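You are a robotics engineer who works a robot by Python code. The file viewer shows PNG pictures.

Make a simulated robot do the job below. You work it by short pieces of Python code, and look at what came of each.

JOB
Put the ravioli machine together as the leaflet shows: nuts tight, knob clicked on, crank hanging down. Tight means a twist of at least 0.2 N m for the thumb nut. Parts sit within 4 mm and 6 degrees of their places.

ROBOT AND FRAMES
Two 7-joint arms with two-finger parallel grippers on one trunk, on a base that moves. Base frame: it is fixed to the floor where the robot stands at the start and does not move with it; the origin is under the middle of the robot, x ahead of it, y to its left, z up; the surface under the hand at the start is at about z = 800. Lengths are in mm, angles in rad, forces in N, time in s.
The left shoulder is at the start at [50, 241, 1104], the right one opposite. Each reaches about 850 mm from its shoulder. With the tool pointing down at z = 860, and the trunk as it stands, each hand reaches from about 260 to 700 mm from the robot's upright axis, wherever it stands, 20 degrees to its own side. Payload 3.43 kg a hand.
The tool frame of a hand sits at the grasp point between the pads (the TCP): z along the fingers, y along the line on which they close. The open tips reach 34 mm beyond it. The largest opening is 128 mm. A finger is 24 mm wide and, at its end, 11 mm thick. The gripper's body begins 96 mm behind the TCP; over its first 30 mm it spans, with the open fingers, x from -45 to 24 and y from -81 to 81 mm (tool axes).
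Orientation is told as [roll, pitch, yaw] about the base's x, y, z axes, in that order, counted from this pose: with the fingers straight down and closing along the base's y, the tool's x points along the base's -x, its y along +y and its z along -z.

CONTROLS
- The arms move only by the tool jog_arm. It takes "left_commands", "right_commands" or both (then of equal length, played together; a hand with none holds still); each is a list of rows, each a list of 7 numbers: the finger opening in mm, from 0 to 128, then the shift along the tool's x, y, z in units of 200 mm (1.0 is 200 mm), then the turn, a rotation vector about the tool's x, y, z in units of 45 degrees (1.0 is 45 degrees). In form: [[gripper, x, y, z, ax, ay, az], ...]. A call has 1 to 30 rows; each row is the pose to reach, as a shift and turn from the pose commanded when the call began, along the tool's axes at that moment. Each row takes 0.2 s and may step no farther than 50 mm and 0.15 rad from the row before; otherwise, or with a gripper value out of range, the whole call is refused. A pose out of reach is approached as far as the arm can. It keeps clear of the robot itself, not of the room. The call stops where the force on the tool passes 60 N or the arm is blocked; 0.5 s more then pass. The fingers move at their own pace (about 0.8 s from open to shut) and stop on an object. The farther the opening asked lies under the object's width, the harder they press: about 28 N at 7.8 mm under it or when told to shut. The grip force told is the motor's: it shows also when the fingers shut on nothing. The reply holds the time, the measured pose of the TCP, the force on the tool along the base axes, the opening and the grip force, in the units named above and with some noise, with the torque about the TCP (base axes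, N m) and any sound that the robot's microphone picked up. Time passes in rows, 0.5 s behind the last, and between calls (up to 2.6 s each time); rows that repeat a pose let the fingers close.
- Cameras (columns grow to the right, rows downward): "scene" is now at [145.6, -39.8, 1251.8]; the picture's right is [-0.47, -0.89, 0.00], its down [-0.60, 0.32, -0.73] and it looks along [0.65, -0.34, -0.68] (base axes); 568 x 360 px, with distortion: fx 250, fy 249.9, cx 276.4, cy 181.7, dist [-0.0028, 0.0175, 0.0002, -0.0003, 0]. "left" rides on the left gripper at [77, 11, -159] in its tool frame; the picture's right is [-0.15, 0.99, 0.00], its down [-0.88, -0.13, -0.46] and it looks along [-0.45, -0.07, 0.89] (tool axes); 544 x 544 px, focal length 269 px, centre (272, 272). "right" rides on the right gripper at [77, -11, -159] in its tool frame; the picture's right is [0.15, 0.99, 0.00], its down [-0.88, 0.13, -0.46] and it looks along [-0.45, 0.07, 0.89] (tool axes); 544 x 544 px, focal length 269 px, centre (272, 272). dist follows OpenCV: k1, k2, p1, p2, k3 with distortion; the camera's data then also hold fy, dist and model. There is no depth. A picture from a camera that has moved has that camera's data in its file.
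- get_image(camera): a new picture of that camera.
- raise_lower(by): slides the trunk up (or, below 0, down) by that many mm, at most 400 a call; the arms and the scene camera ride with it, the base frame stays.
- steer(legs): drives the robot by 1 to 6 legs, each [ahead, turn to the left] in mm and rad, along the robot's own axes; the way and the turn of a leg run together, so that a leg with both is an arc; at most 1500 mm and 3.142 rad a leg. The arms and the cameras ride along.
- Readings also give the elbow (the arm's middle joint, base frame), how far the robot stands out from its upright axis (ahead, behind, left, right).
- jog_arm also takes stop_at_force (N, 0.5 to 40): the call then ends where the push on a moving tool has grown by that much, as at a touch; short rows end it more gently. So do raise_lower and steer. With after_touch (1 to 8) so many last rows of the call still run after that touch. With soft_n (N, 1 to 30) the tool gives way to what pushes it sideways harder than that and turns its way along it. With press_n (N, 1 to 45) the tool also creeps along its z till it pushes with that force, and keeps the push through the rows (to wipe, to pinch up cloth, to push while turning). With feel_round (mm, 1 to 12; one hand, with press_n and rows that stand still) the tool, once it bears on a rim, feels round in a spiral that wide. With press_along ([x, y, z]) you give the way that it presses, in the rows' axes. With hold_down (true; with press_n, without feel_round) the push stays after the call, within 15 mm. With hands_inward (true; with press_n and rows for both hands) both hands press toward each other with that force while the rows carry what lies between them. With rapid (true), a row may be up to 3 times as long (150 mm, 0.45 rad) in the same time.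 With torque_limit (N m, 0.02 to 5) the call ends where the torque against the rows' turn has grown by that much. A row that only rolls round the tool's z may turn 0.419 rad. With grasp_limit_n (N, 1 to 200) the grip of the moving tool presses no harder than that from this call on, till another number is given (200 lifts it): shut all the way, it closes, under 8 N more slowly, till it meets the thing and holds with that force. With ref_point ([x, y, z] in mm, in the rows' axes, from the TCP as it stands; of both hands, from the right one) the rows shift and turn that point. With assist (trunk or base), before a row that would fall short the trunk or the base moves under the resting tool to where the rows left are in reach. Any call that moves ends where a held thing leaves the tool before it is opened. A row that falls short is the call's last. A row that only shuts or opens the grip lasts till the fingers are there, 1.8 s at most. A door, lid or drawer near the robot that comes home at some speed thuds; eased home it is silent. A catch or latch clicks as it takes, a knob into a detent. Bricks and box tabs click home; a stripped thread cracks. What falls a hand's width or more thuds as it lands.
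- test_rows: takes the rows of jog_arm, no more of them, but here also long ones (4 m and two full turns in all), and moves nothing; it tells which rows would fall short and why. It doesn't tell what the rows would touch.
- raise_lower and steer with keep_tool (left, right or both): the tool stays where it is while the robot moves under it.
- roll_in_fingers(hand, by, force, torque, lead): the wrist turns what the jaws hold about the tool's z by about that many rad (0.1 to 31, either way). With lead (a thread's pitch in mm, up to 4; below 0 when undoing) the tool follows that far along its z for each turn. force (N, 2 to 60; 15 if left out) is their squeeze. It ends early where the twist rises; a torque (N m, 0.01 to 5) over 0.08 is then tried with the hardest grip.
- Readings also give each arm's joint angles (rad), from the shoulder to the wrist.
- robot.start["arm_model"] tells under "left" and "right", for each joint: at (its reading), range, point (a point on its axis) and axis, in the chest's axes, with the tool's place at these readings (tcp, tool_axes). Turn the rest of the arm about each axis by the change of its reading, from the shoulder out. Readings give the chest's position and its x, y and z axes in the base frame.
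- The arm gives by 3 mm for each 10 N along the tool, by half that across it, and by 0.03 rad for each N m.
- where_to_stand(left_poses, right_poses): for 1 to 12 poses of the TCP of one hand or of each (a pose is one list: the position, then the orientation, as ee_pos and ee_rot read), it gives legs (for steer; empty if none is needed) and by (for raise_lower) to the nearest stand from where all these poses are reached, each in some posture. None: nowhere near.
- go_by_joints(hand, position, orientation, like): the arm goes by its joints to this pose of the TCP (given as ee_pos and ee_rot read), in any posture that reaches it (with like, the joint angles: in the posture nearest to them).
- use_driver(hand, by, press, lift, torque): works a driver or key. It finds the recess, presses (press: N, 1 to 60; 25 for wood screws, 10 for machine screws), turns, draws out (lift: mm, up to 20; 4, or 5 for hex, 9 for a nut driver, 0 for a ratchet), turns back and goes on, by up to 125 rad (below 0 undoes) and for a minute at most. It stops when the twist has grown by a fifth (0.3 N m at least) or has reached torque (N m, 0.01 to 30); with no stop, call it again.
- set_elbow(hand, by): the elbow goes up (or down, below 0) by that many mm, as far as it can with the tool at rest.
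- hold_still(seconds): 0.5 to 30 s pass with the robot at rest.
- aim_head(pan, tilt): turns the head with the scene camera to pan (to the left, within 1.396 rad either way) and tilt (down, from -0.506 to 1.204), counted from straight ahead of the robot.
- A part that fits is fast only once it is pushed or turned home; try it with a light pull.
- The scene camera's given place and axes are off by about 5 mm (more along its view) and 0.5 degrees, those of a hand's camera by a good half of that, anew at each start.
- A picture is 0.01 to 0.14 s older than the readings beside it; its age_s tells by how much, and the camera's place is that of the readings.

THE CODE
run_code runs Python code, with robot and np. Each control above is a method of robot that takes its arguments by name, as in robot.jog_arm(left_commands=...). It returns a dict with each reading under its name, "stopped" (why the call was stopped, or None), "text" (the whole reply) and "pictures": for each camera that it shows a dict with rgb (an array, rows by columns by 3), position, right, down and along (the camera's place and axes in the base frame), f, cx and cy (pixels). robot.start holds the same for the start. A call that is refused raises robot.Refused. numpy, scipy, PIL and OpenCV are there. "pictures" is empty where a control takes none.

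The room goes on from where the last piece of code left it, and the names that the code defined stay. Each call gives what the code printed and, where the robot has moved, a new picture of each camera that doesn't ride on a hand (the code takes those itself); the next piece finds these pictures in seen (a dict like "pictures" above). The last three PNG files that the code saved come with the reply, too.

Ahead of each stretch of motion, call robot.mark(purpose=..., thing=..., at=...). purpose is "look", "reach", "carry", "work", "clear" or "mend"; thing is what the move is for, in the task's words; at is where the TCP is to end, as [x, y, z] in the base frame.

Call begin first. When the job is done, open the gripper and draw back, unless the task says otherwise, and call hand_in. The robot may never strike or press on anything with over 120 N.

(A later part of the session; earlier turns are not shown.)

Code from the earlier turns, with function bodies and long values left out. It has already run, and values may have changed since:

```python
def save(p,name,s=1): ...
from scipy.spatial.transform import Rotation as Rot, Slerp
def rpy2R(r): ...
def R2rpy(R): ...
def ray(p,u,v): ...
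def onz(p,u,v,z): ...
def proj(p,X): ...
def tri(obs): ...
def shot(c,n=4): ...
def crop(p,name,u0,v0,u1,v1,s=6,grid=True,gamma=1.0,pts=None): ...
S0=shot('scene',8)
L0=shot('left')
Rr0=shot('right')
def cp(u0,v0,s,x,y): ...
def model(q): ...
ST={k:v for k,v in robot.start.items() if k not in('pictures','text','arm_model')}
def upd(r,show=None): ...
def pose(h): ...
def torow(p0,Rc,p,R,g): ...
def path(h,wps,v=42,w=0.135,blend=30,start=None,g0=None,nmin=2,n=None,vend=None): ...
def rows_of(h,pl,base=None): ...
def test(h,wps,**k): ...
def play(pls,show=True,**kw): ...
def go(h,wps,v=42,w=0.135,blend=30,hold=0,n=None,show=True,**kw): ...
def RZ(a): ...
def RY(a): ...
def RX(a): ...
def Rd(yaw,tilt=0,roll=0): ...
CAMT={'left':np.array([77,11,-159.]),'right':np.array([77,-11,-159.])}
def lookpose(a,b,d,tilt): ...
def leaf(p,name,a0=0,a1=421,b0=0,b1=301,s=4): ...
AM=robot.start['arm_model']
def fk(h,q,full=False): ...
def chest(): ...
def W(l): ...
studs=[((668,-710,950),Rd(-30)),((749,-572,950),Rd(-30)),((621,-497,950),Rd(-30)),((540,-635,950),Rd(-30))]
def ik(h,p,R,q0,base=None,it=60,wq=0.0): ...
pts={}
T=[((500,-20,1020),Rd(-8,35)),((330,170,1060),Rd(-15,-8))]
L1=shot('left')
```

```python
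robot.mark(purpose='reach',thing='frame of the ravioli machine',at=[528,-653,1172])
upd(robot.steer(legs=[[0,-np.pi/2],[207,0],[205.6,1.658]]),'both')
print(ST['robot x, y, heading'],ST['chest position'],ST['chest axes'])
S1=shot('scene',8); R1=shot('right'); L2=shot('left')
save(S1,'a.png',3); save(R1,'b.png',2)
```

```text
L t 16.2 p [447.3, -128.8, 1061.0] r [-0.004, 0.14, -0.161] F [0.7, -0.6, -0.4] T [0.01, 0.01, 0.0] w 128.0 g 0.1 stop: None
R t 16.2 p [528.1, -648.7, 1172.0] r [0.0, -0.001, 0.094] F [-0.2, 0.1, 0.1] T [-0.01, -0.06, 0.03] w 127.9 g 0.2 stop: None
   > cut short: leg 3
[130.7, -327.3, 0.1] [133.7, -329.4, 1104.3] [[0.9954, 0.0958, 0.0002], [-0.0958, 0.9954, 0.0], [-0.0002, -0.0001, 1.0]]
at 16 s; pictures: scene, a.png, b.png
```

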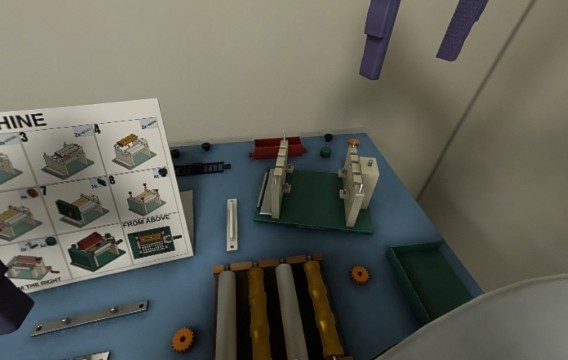

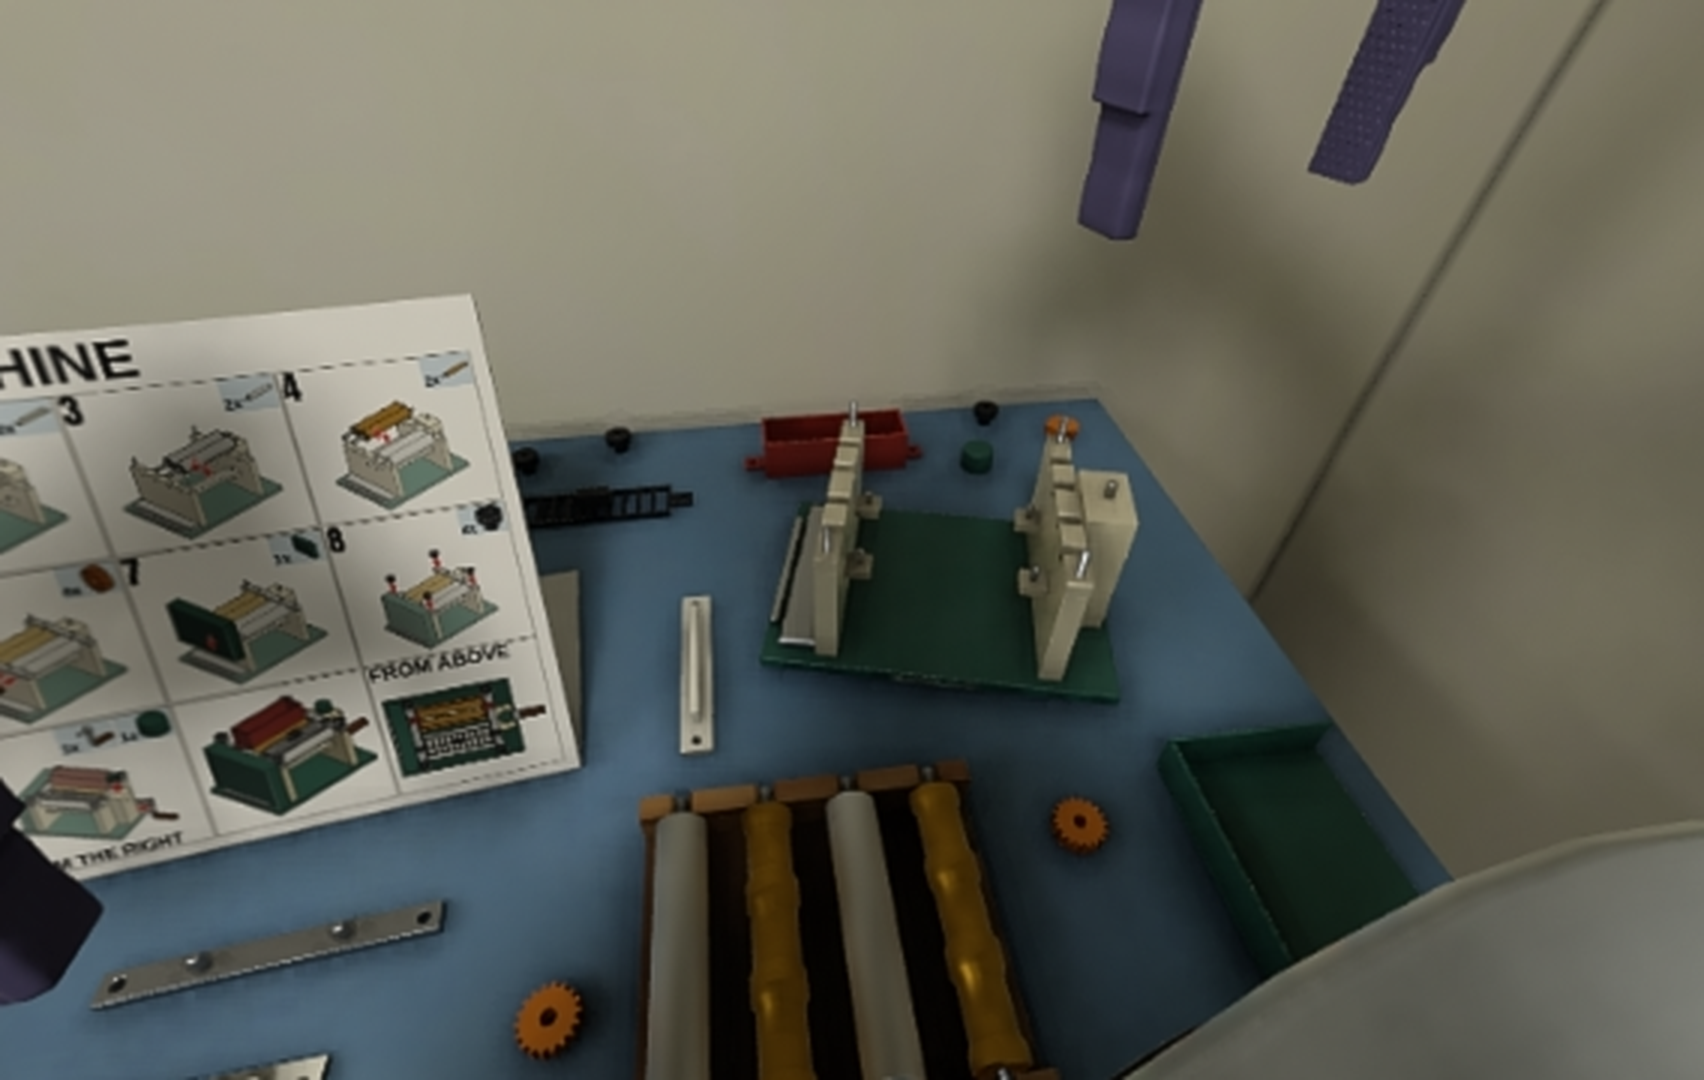

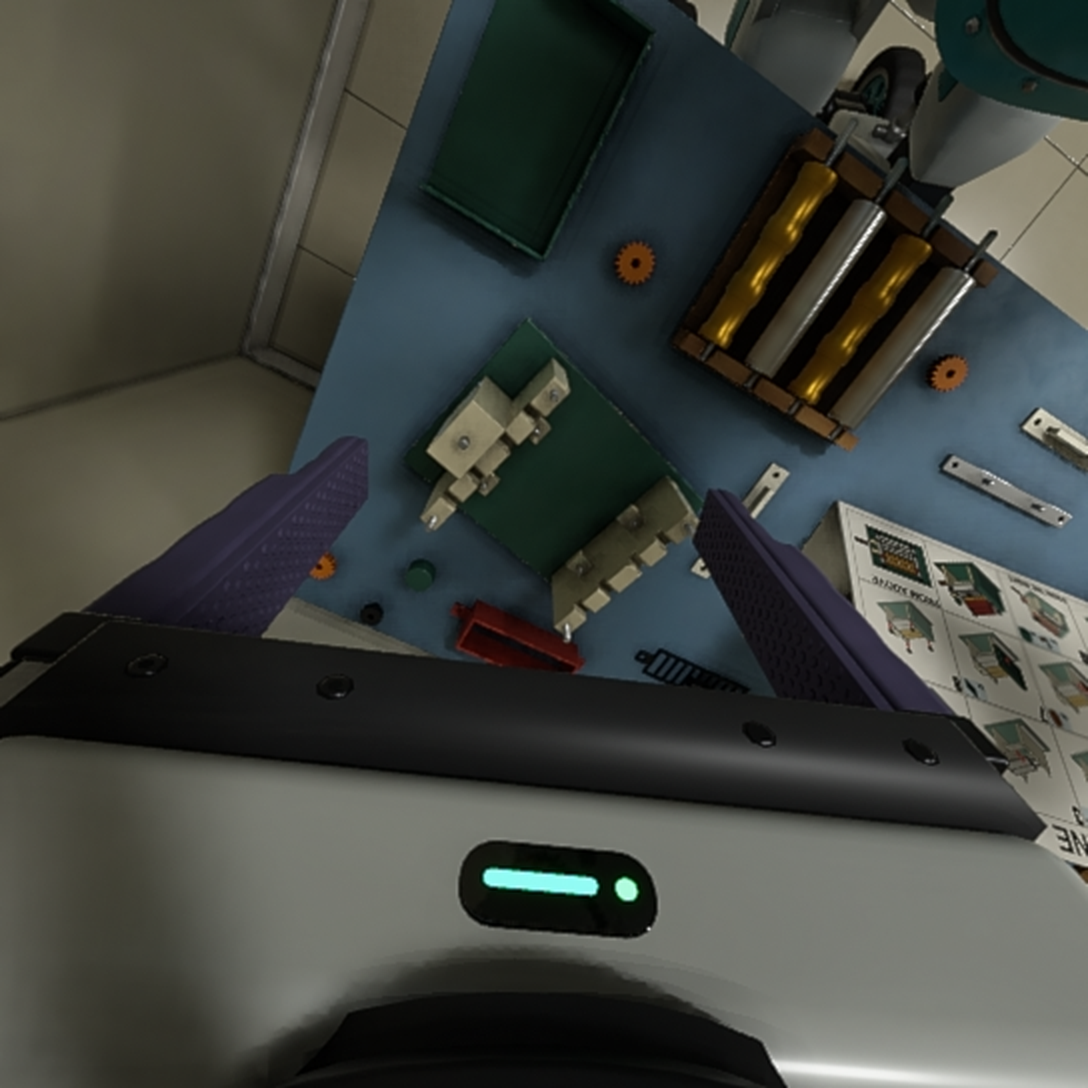

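```python
ps=[robot.get_image(camera='right')['pictures']['right'] for i in range(5)]
for p in ps: print(p['position'],np.round(p['along']*1000,1),np.round(p['right']*1000,1))
def camR(p):
    M=np.array([p['right'],p['down'],p['along']]).T; U,_,V=np.linalg.svd(M); return U@V
pr,Rr=pose('right'); print(Rr.T@(R1['position']-pr), (Rr.T@camR(R1)).round(4).tolist())
pl_,Rl=pose('left'); print(Rl.T@(L2['position']-pl_), (Rl.T@camR(L2)).round(4).tolist())
tips=np.array([[sx*12,sy*y,34] for sx in(-1,1) for sy in(-1,1) for y in(64,75)])
uv=proj(R1,pr+tips@Rr.T)
crop(R1,'a.png',110,200,210,300,10,gamma=.6,pts=uv); crop(R1,'b.png',330,225,430,325,10,gamma=.6,pts=uv)
crop(R1,'c.png',190,140,380,340,7,gamma=.7)
for n,(u,v,z) in dict(n1=(985,410,816),n2=(618,437,816),n3=(526,458,816),guardR=(684,498,805),guardM=(590,492,818),lb=(578,572,802)).items():
    pts[n]=onz(S1,u/3-.33,v/3-.33,z); print(n,pts[n])
```

```text
[ 455.  -665.7 1331.8] [ 442.   110.2 -890.2] [-240.9  970.5    0.5]
[ 455.  -665.7 1331.8] [ 442.   110.2 -890.2] [-240.9  970.5    0.5]
[ 455.  -665.7 1331.8] [ 442.   110.2 -890.2] [-240.9  970.5    0.5]
[ 455.  -665.7 1331.8] [ 442.   110.2 -890.2] [-240.9  970.5    0.5]
[ 455.  -665.7 1331.8] [ 442.   110.2 -890.2] [-240.9  970.5    0.5]
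[  74.21  -10.06 -159.87] [[0.1488, -0.8808, -0.4495], [0.9889, 0.1322, 0.0682], [-0.0007, -0.4546, 0.8907]]
[  77.05    9.19 -157.83] [[-0.1457, -0.8818, -0.4485], [0.9893, -0.1302, -0.0654], [-0.0008, -0.4533, 0.8914]]
n1 [ 847.87 -762.72  816.  ]
n2 [ 945.   -394.55  816.  ]
n3 [ 943.27 -305.06  816.  ]
guardR [ 838.7 -434.2  805. ]
guardM [ 863.73 -354.16  818.  ]
lb [ 779.85 -327.29  802.  ]
at 16 s; pictures: a.png, b.png, c.png
```

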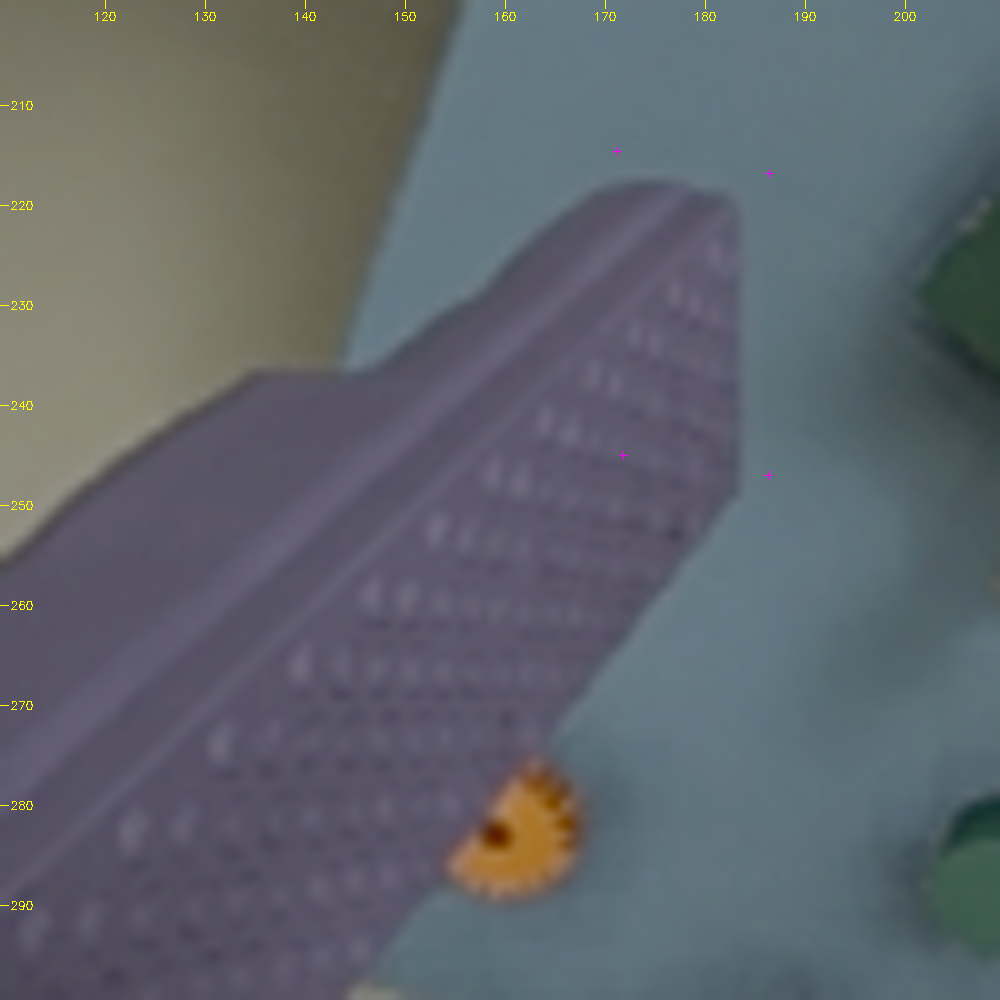

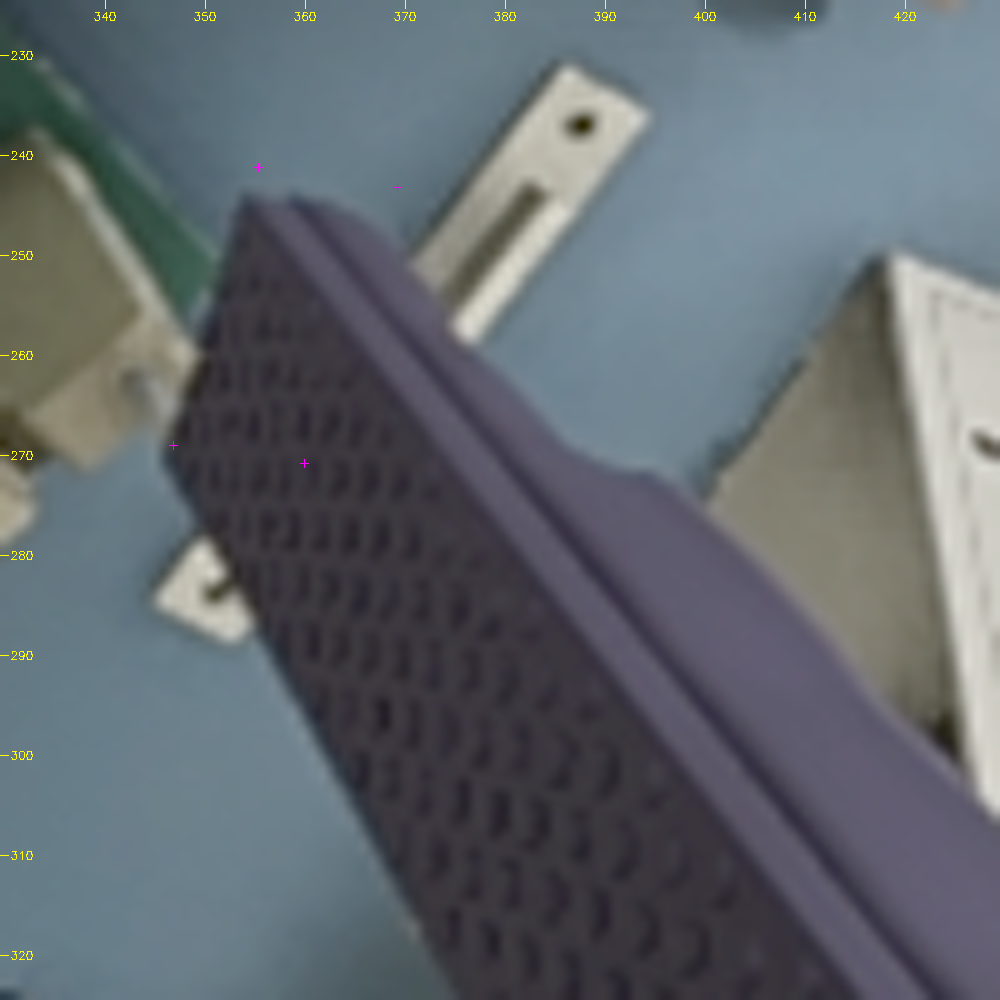

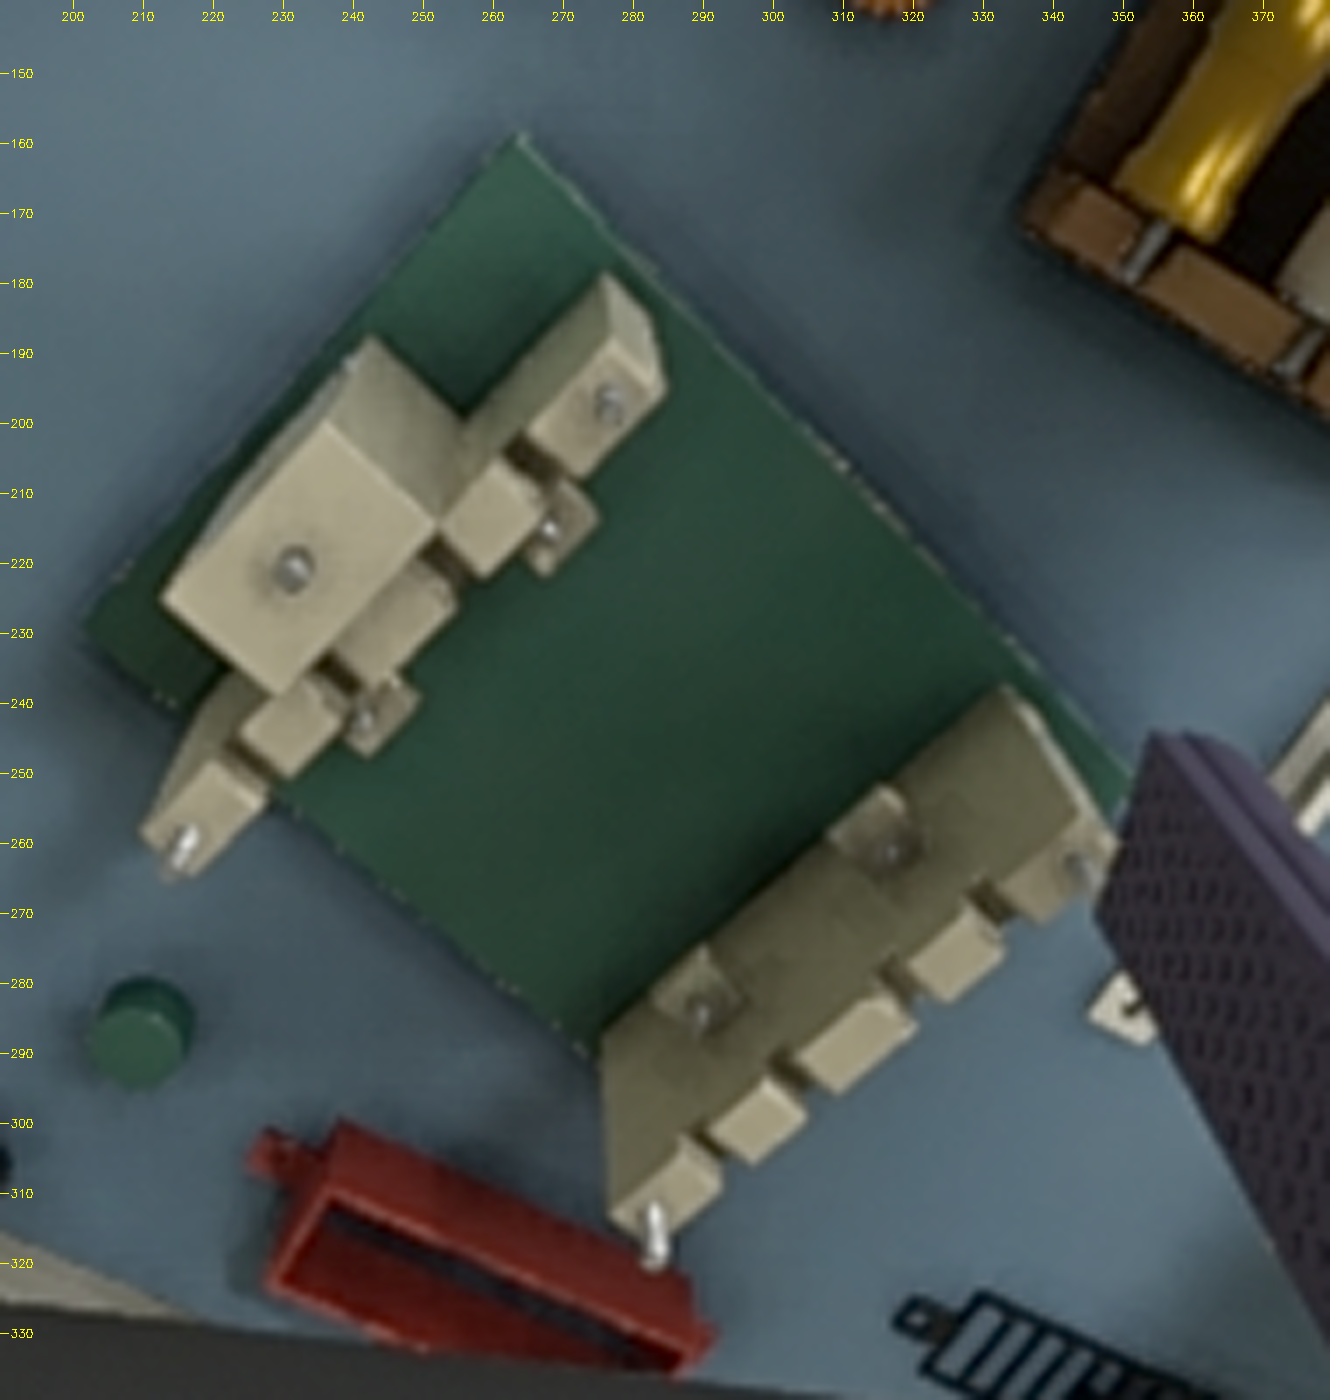

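```python
Rm={'right':camR(Rr0),'left':camR(L0)}
CM={}
for h,p0 in(('right',Rr0),('left',L0)):
    Rt=rpy2R(robot.start[h+'_ee_rot']); print(h,(Rt.T@camR(p0)).round(4).tolist(),Rt.T@(p0['position']-np.array(robot.start[h+'_ee_pos'])))
R=Rd(15,30); p=np.array([720,-510,1140])-R@CAMT['right']; print(p)
T=[(p,R,40)]
print(test('right',T))
robot.mark(purpose='look',thing='parts behind the leaflet',at=list(p))
go('right',T)
R2=shot('right'); save(R2,'a.png',2)
pr,Rr=pose('right'); print(Rr.T@(R2['position']-pr), (Rr.T@camR(R2)).round(4).tolist(),ST['right_joint angles'])
```

```text
right [[0.1458, -0.8817, -0.4487], [0.9893, 0.1302, 0.0657], [0.0005, -0.4535, 0.8913]] [  76.64   -9.84 -158.89]
left [[-0.1481, -0.8799, -0.4515], [0.989, -0.1324, -0.0664], [-0.0014, -0.4563, 0.8898]] [  77.54    9.7  -158.53]
[ 858.36 -461.54 1040.8 ]
right hand would fall short: row 10, 11, 12 (row 10: joint 1, 2 at its end (1 is at the shoulder); short by 31.0 mm and 0.035 rad; another posture of the arm reaches the last pose; with assist the robot looks for a place from which the rows are in reach)
R t 18.7 p [800.3, -493.6, 1063.1] r [0.01, -0.436, 0.234] F [0.5, 0.7, 0.1] T [0.0, -0.02, 0.04] w 40.0 g 0.1 stop: None
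   > right hand out of reach, approached as far as the arm can: row 10 (row 10: joint 1, 2 at its end (1 is at the shoulder); short by 31.0 mm and 0.035 rad)
   > right joints allow a turn about the tool's z of: [5.585, -0.349]
[  75.5   -11.06 -158.74] [[0.1484, -0.8799, -0.4514], [0.9889, 0.1323, 0.0672], [0.0006, -0.4563, 0.8898]] [-1.145, 2.562, 1.408, 1.182, -1.456, 1.379, -2.681]
at 19 s; pictures: scene, a.png
```

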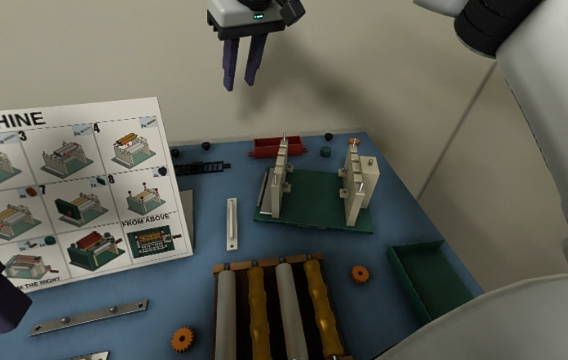

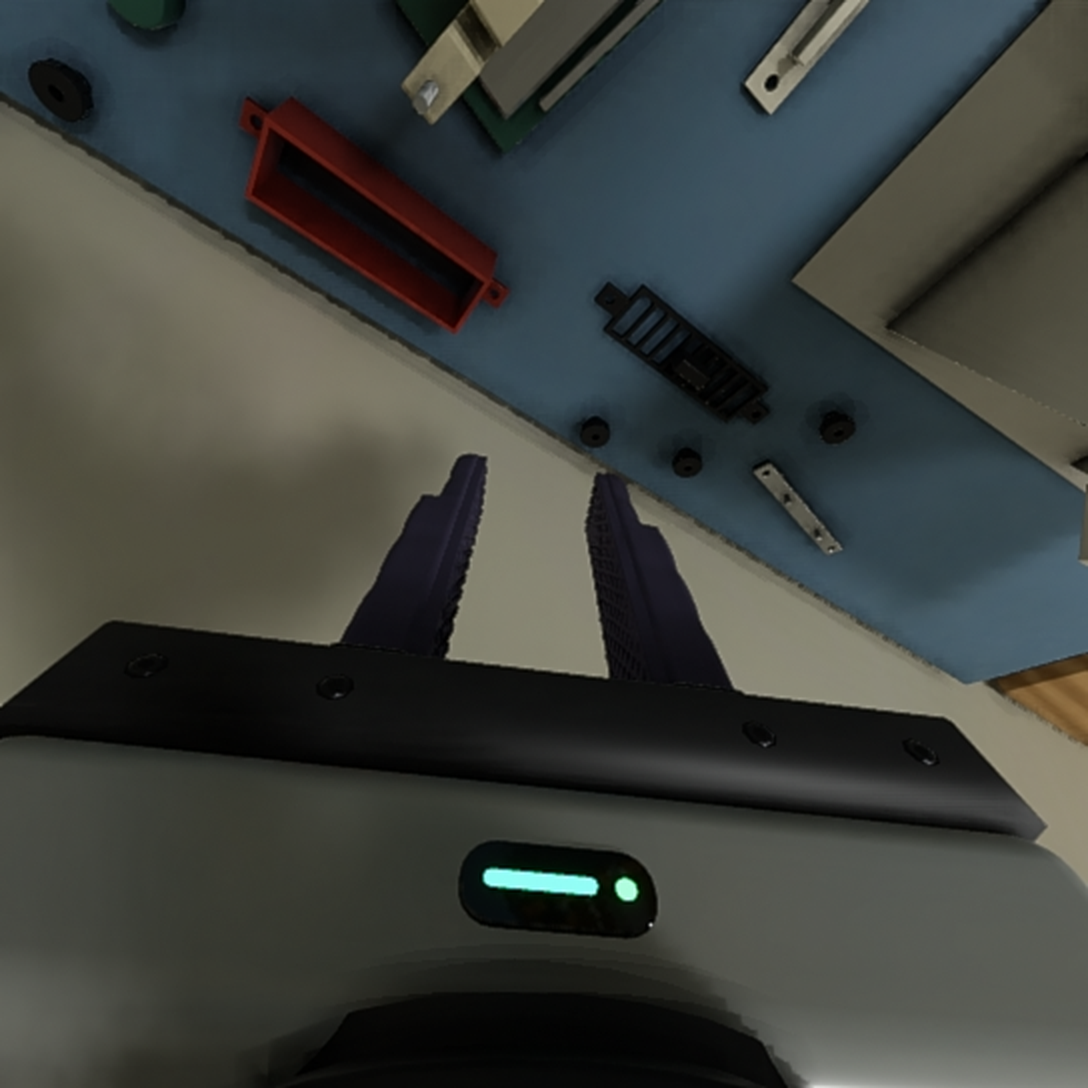

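```python
for n,(u,v,z) in dict(n1=(56,92,816),n2=(594,432,816),n3=(687,463,816),n4=(837,428,816),capA=(766,471,805),capB=(833,547,805),gA=(609,299,805),gB=(758,412,805),lb=(793,279,802),st=(888,328,803),hA=(256,121,805),hB=(496,292,805),s2=(771,81,805),tb=(968,683,800),tb2=(0,100,800)).items():
    q=onz(R2,u/2-.25,v/2-.25,z); pts[n]=q; print(n,q,'n,t',round(q@[.968,-.252,0]),round(q@[.252,.968,0]))
crop(R2,'a.png',280,120,450,300,8,gamma=.6)
crop(R2,'b.png',0,0,280,180,5,gamma=.6)
rng=np.random.default_rng(0)
def iks(h,p,R,base=None,n=25):
    rg=np.array(AM[h]['range']); out=[]
    for i in range(n):
        q,e,a=ik(h,p,R,rng.uniform(rg[:,0],rg[:,1]),base)
        if e<1 and a<.005: out.append(q)
    return out
def elbow(h,q,base=None):
    if base is None: cpos,cR=chest()
    else: cpos,cR=np.array([base[0],base[1],base[3] if len(base)>3 else 1103.]),RZ(base[2])
    return cR@fk(h,q,True)[2][3]+cpos
for q in iks('right',(634,-391,900),Rd(-15)): print(q,elbow('right',q))
```

```text
n1 [ 848.72 -774.69  816.  ] n,t 1017 -536
n2 [ 943.69 -406.36  816.  ] n,t 1016 -156
n3 [ 942.01 -315.59  816.  ] n,t 991 -68
n4 [ 859.22 -226.9   816.  ] n,t 889 -3
capA [ 929.24 -237.8   805.  ] n,t 959 4
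capB [ 990.66 -100.39  805.  ] n,t 984 152
gA [ 839.98 -444.23  805.  ] n,t 925 -218
gB [ 877.81 -287.74  805.  ] n,t 922 -57
lb [ 780.73 -335.95  802.  ] n,t 840 -128
st [ 782.26 -251.04  803.  ] n,t 820 -46
hA [ 825.2  -675.91  805.  ] n,t 969 -446
hB [ 866.34 -519.27  805.  ] n,t 969 -284
s2 [ 702.55 -419.29  805.  ] n,t 786 -229
tb [1167.81  333.52  800.  ] n,t 1046 617
tb2 [ 873.6  -817.63  800.  ] n,t 1052 -571
[ 1.28  0.39 -1.05  1.55 -1.87  1.96 -1.74] [ 498.46 -636.97 1028.56]
[ 1.46  0.45 -1.31  1.55 -1.68  1.78 -1.71] [ 501.77 -654.28 1076.  ]
[ 2.14  0.3  -2.29  1.55 -0.95  1.13 -1.87] [ 472.2  -615.47 1253.62]
[ 1.4   0.44 -1.22  1.55  1.4  -1.84  1.43] [ 501.17 -650.01 1060.  ]
[ 1.65  0.47 -1.57  1.55 -1.5   1.6  -1.7 ] [ 500.31 -660.07 1124.67]
[ 1.57  0.47 -1.46  1.55  1.56 -1.68  1.44] [ 501.45 -659.09 1103.43]
[ 2.22  0.22 -2.43  1.55  2.35 -1.04  1.18] [ 461.5  -593.64 1276.25]
[ 1.96  0.41 -2.02  1.55 -1.19  1.31 -1.77] [ 487.33 -643.81 1206.54]
at 19 s; pictures: a.png, b.png
```

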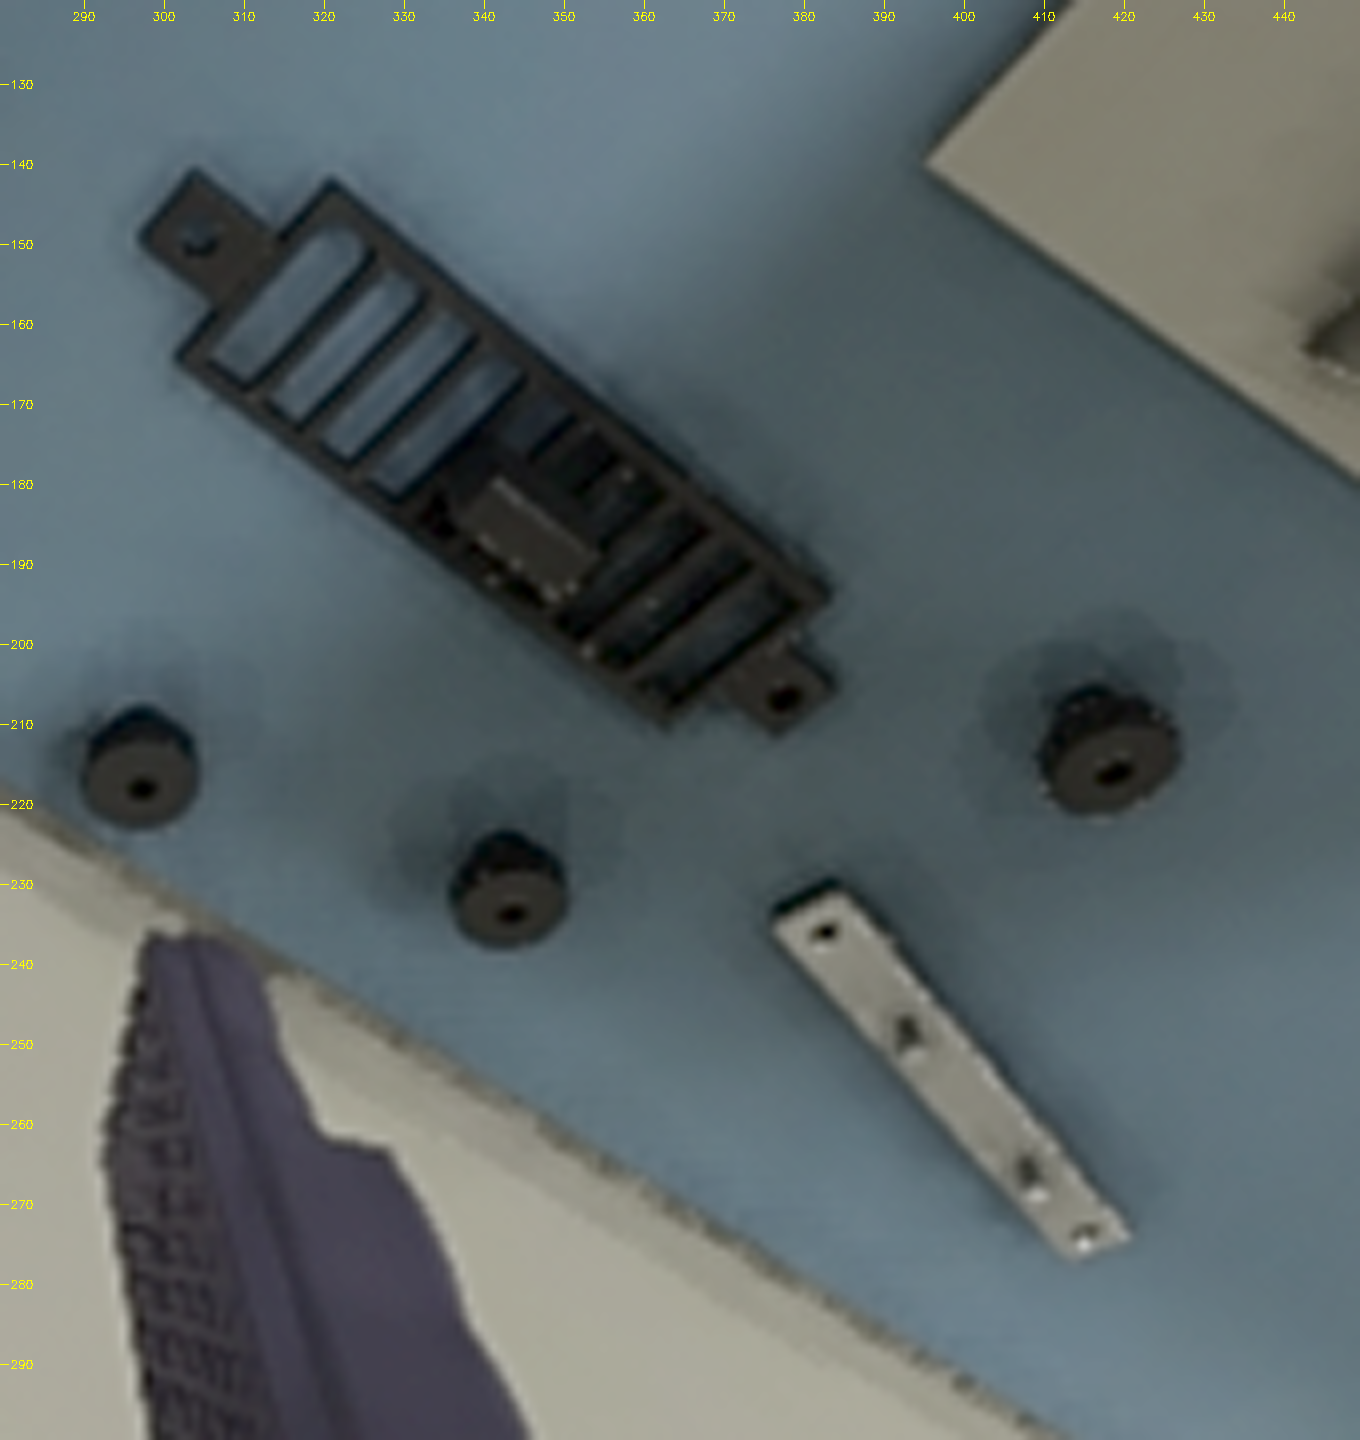

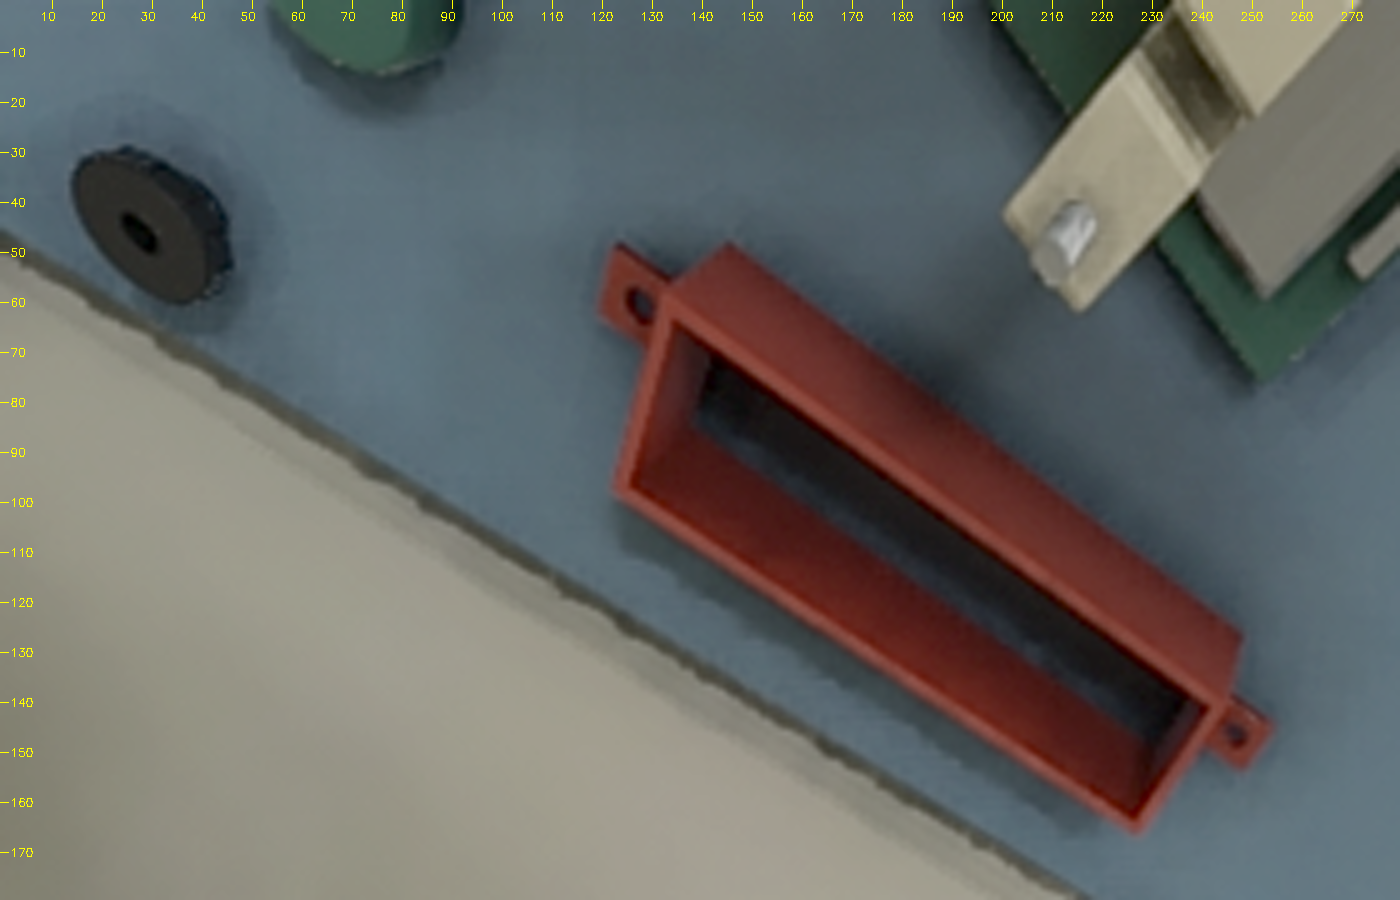

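```python
nT=np.array([.968,-.252,0]); tT=np.array([.252,.968,0])
for uv in [(243,353),(320,390),(325,20)]:
    q=onz(R1,uv[0]/2,uv[1]/2,90); print(q,q@nT,q@tT)
q0=np.array(ST['right_joint angles']); cpos,cR=chest()
for tgt,R in [((600,-450,1020),Rd(-20)),((520,-560,1060),Rd(-20)),((450,-600,1080),Rd(-20))]:
    q1,e,a=ik('right',tgt,R,[1.96,0.41,-2.02,1.55,-1.19,1.31,-1.77]); print('to',q1,e)
    for s in np.linspace(0,1,7):
        p,Rq,pp,ax=fk('right',q0+(q1-q0)*s,True); print(cR@p+cpos,'elb',cR@pp[3]+cpos,'wr',cR@pp[5]+cpos,(cR@Rq)[:,2])
```

```text
[  773.29 -1267.2     90.  ] 1067.8782793838843 -1031.7842983228504
[  813.48 -1098.58    90.  ] 1064.2922751371823 -858.4319354327761
[  173.41 -1125.76    90.  ] 451.550174210576 -1046.0328590562985
to [ 2.22  0.6  -1.96  1.67 -1.05  1.54 -1.74] 0.0025419975328658953
[ 799.13 -494.21 1063.6 ] elb [ 466.5  -693.17 1211.31] wr [ 702.62 -519.11 1277.53] [ 0.41  0.11 -0.91]
[ 743.54 -753.42 1154.01] elb [ 350.46 -786.27 1264.52] wr [ 628.1  -716.27 1356.47] [ 0.49 -0.16 -0.86]
[ 641.35 -890.8  1097.04] elb [ 255.03 -851.51 1210.01] wr [ 537.74 -879.1  1308.76] [ 0.44 -0.05 -0.9 ]
[ 628.29 -832.31  981.03] elb [ 252.79 -871.22 1110.5 ] wr [ 541.33 -907.09 1187.28] [ 0.37  0.32 -0.87]
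[ 658.96 -644.9   952.94] elb [ 337.32 -842.97 1063.96] wr [ 621.84 -782.99 1140.68] [ 0.16  0.59 -0.8 ]
[ 635.03 -480.57  988.81] elb [ 427.96 -780.22 1123.31] wr [ 650.41 -591.56 1196.51] [-0.07  0.47 -0.88]
[ 600.   -450.   1019.99] elb [ 436.99 -702.64 1256.88] wr [ 600.01 -449.93 1255.99] [ 0. -0. -1.]
to [ 2.46  1.   -1.98  1.98 -1.01  1.73 -1.77] 0.002351716530102655
[ 799.13 -494.21 1063.6 ] elb [ 466.5  -693.17 1211.31] wr [ 702.62 -519.11 1277.53] [ 0.41  0.11 -0.91]
[ 736.14 -719.5  1173.86] elb [ 350.43 -772.25 1282.19] wr [ 619.66 -674.84 1374.19] [ 0.49 -0.19 -0.85]
[ 623.4  -857.23 1153.07] elb [ 242.8  -835.81 1248.77] wr [ 520.77 -822.99 1362.81] [ 0.44 -0.15 -0.89]
[ 580.25 -837.43 1058.78] elb [ 213.97 -869.25 1161.03] wr [ 492.47 -877.3  1274.19] [ 0.37  0.17 -0.91]
[ 588.71 -705.56 1018.58] elb [ 268.26 -868.53 1105.57] wr [ 537.87 -808.77 1224.63] [ 0.22  0.44 -0.87]
[ 566.12 -582.69 1036.04] elb [ 341.   -841.66 1137.54] wr [ 560.25 -672.17 1254.34] [ 0.02  0.38 -0.92]
[ 520.   -560.   1059.99] elb [ 351.09 -802.21 1239.37] wr [ 520.01 -559.93 1295.99] [ 0. -0. -1.]
to [ 2.62  1.21 -1.94  2.15 -0.92  1.89 -1.72] 0.00038464514732824094
[ 799.13 -494.21 1063.6 ] elb [ 466.5  -693.17 1211.31] wr [ 702.62 -519.11 1277.53] [ 0.41  0.11 -0.91]
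[ 727.5  -698.91 1186.67] elb [ 348.29 -764.71 1292.2 ] wr [ 610.8  -652.27 1386.44] [ 0.49 -0.2  -0.85]
[ 604.83 -832.59 1184.46] elb [ 231.48 -826.05 1267.79] wr [ 502.6  -790.43 1392.94] [ 0.43 -0.18 -0.88]
[ 542.12 -827.96 1102.64] elb [ 187.36 -863.93 1182.4 ] wr [ 454.56 -855.12 1320.11] [ 0.37  0.12 -0.92]
[ 532.74 -722.09 1058.68] elb [ 225.84 -873.87 1118.29] wr [ 478.29 -812.51 1269.76] [ 0.23  0.38 -0.89]
[ 503.16 -620.39 1065.63] elb [ 289.65 -861.92 1131.57] wr [ 491.43 -701.86 1286.81] [ 0.05  0.35 -0.94]
[ 450.   -600.   1079.99] elb [ 301.96 -839.31 1210.09] wr [ 450.01 -599.93 1315.99] [ 0. -0. -1.]
at 19 s; pictures: none, as the robot has not moved
```

```python
tgt=[560,-500,1070]; R=Rd(-25)
q1,e,a=ik('right',tgt,R,[2.2,0.7,-1.9,1.8,-1.1,1.6,-1.7]); print(q1,e)
robot.mark(purpose='reach',thing='scraper bar',at=tgt)
try:
    upd(robot.go_by_joints(hand='right',position=tgt,orientation=list(R2rpy(R)),like=list(q1)),'right')
    print(ST['right_joint angles'],ST['right_elbow'],ST['chest position'])
    R3=shot('right'); save(R3,'a.png',2)
    pr,Rr=pose('right'); print(Rr.T@(R3['position']-pr), (Rr.T@camR(R3)).round(4).tolist())
except robot.Refused as e: print('refused',e)
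```

```text
[ 2.31  0.78 -1.87  1.79 -1.02  1.7  -1.64] 0.03622841827101791
R t 25.6 p [560.3, -499.4, 1070.4] r [-0.001, 0.0, -0.435] F [-0.4, -0.5, 0.1] T [-0.02, 0.01, 0.01] w 40.0 g 0.0 stop: None
[2.274, 0.787, -1.82, 1.798, -1.038, 1.721, -1.623] [407.6, -752.9, 1252.0] [135.1, -329.5, 1105.0]
[  76.84  -10.39 -158.89] [[0.1476, -0.8802, -0.4512], [0.9891, 0.1325, 0.065], [0.0025, -0.4558, 0.8901]]
at 26 s; pictures: scene, a.png
```

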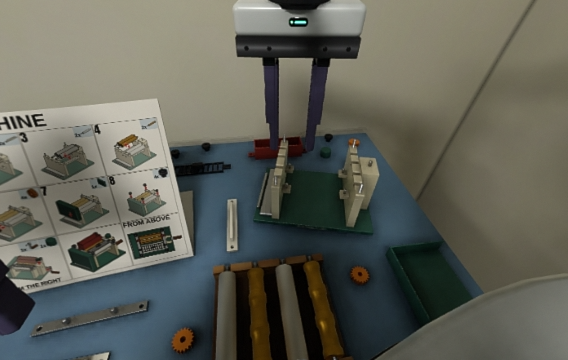

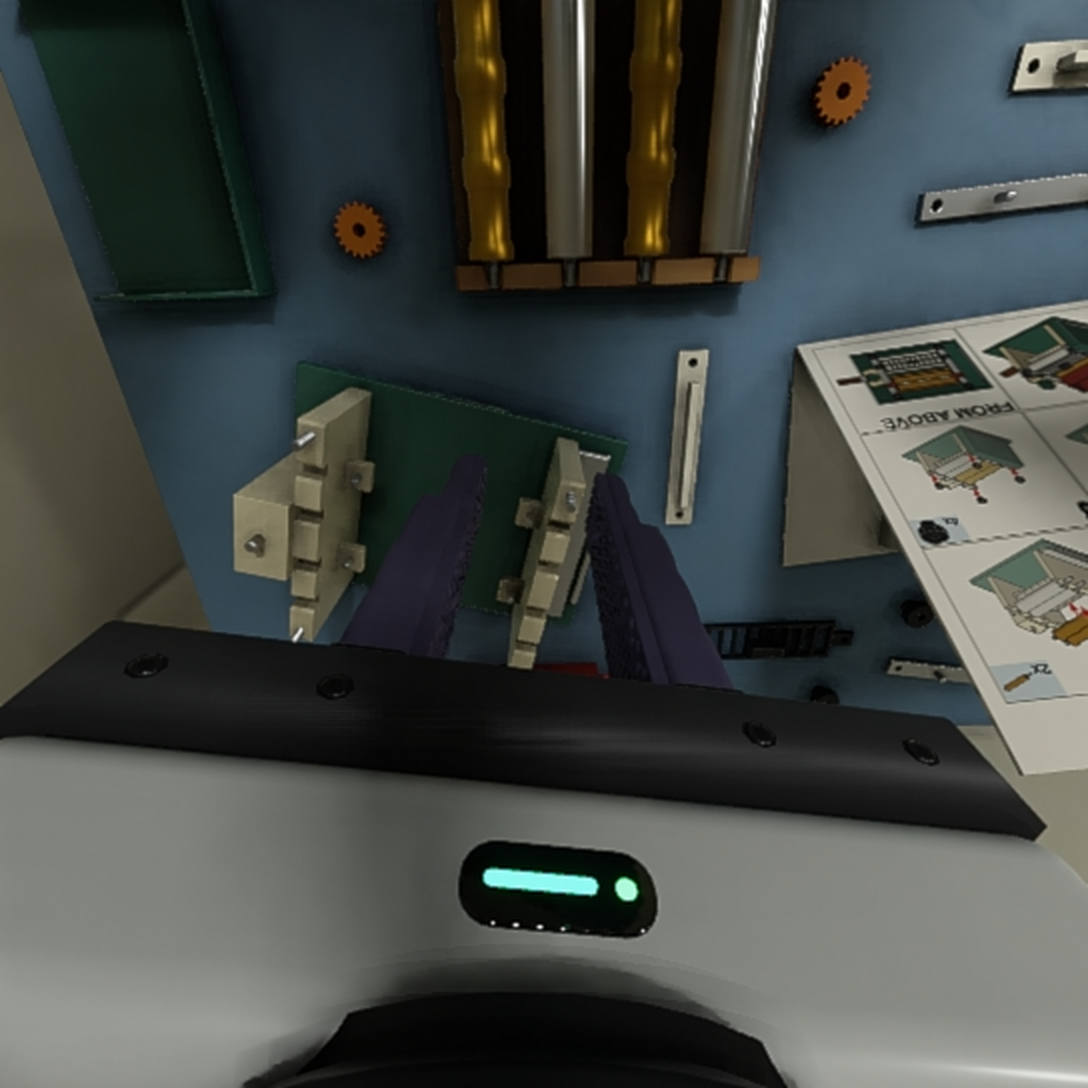

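```python
crop(R3,'a.png',105,170,225,330,9,gamma=.65)
crop(R3,'b.png',235,165,365,345,8,gamma=.65)
crop(S1,'c.png',245,125,385,240,10,gamma=.7)
```

```text
at 26 s; pictures: a.png, b.png, c.png
```

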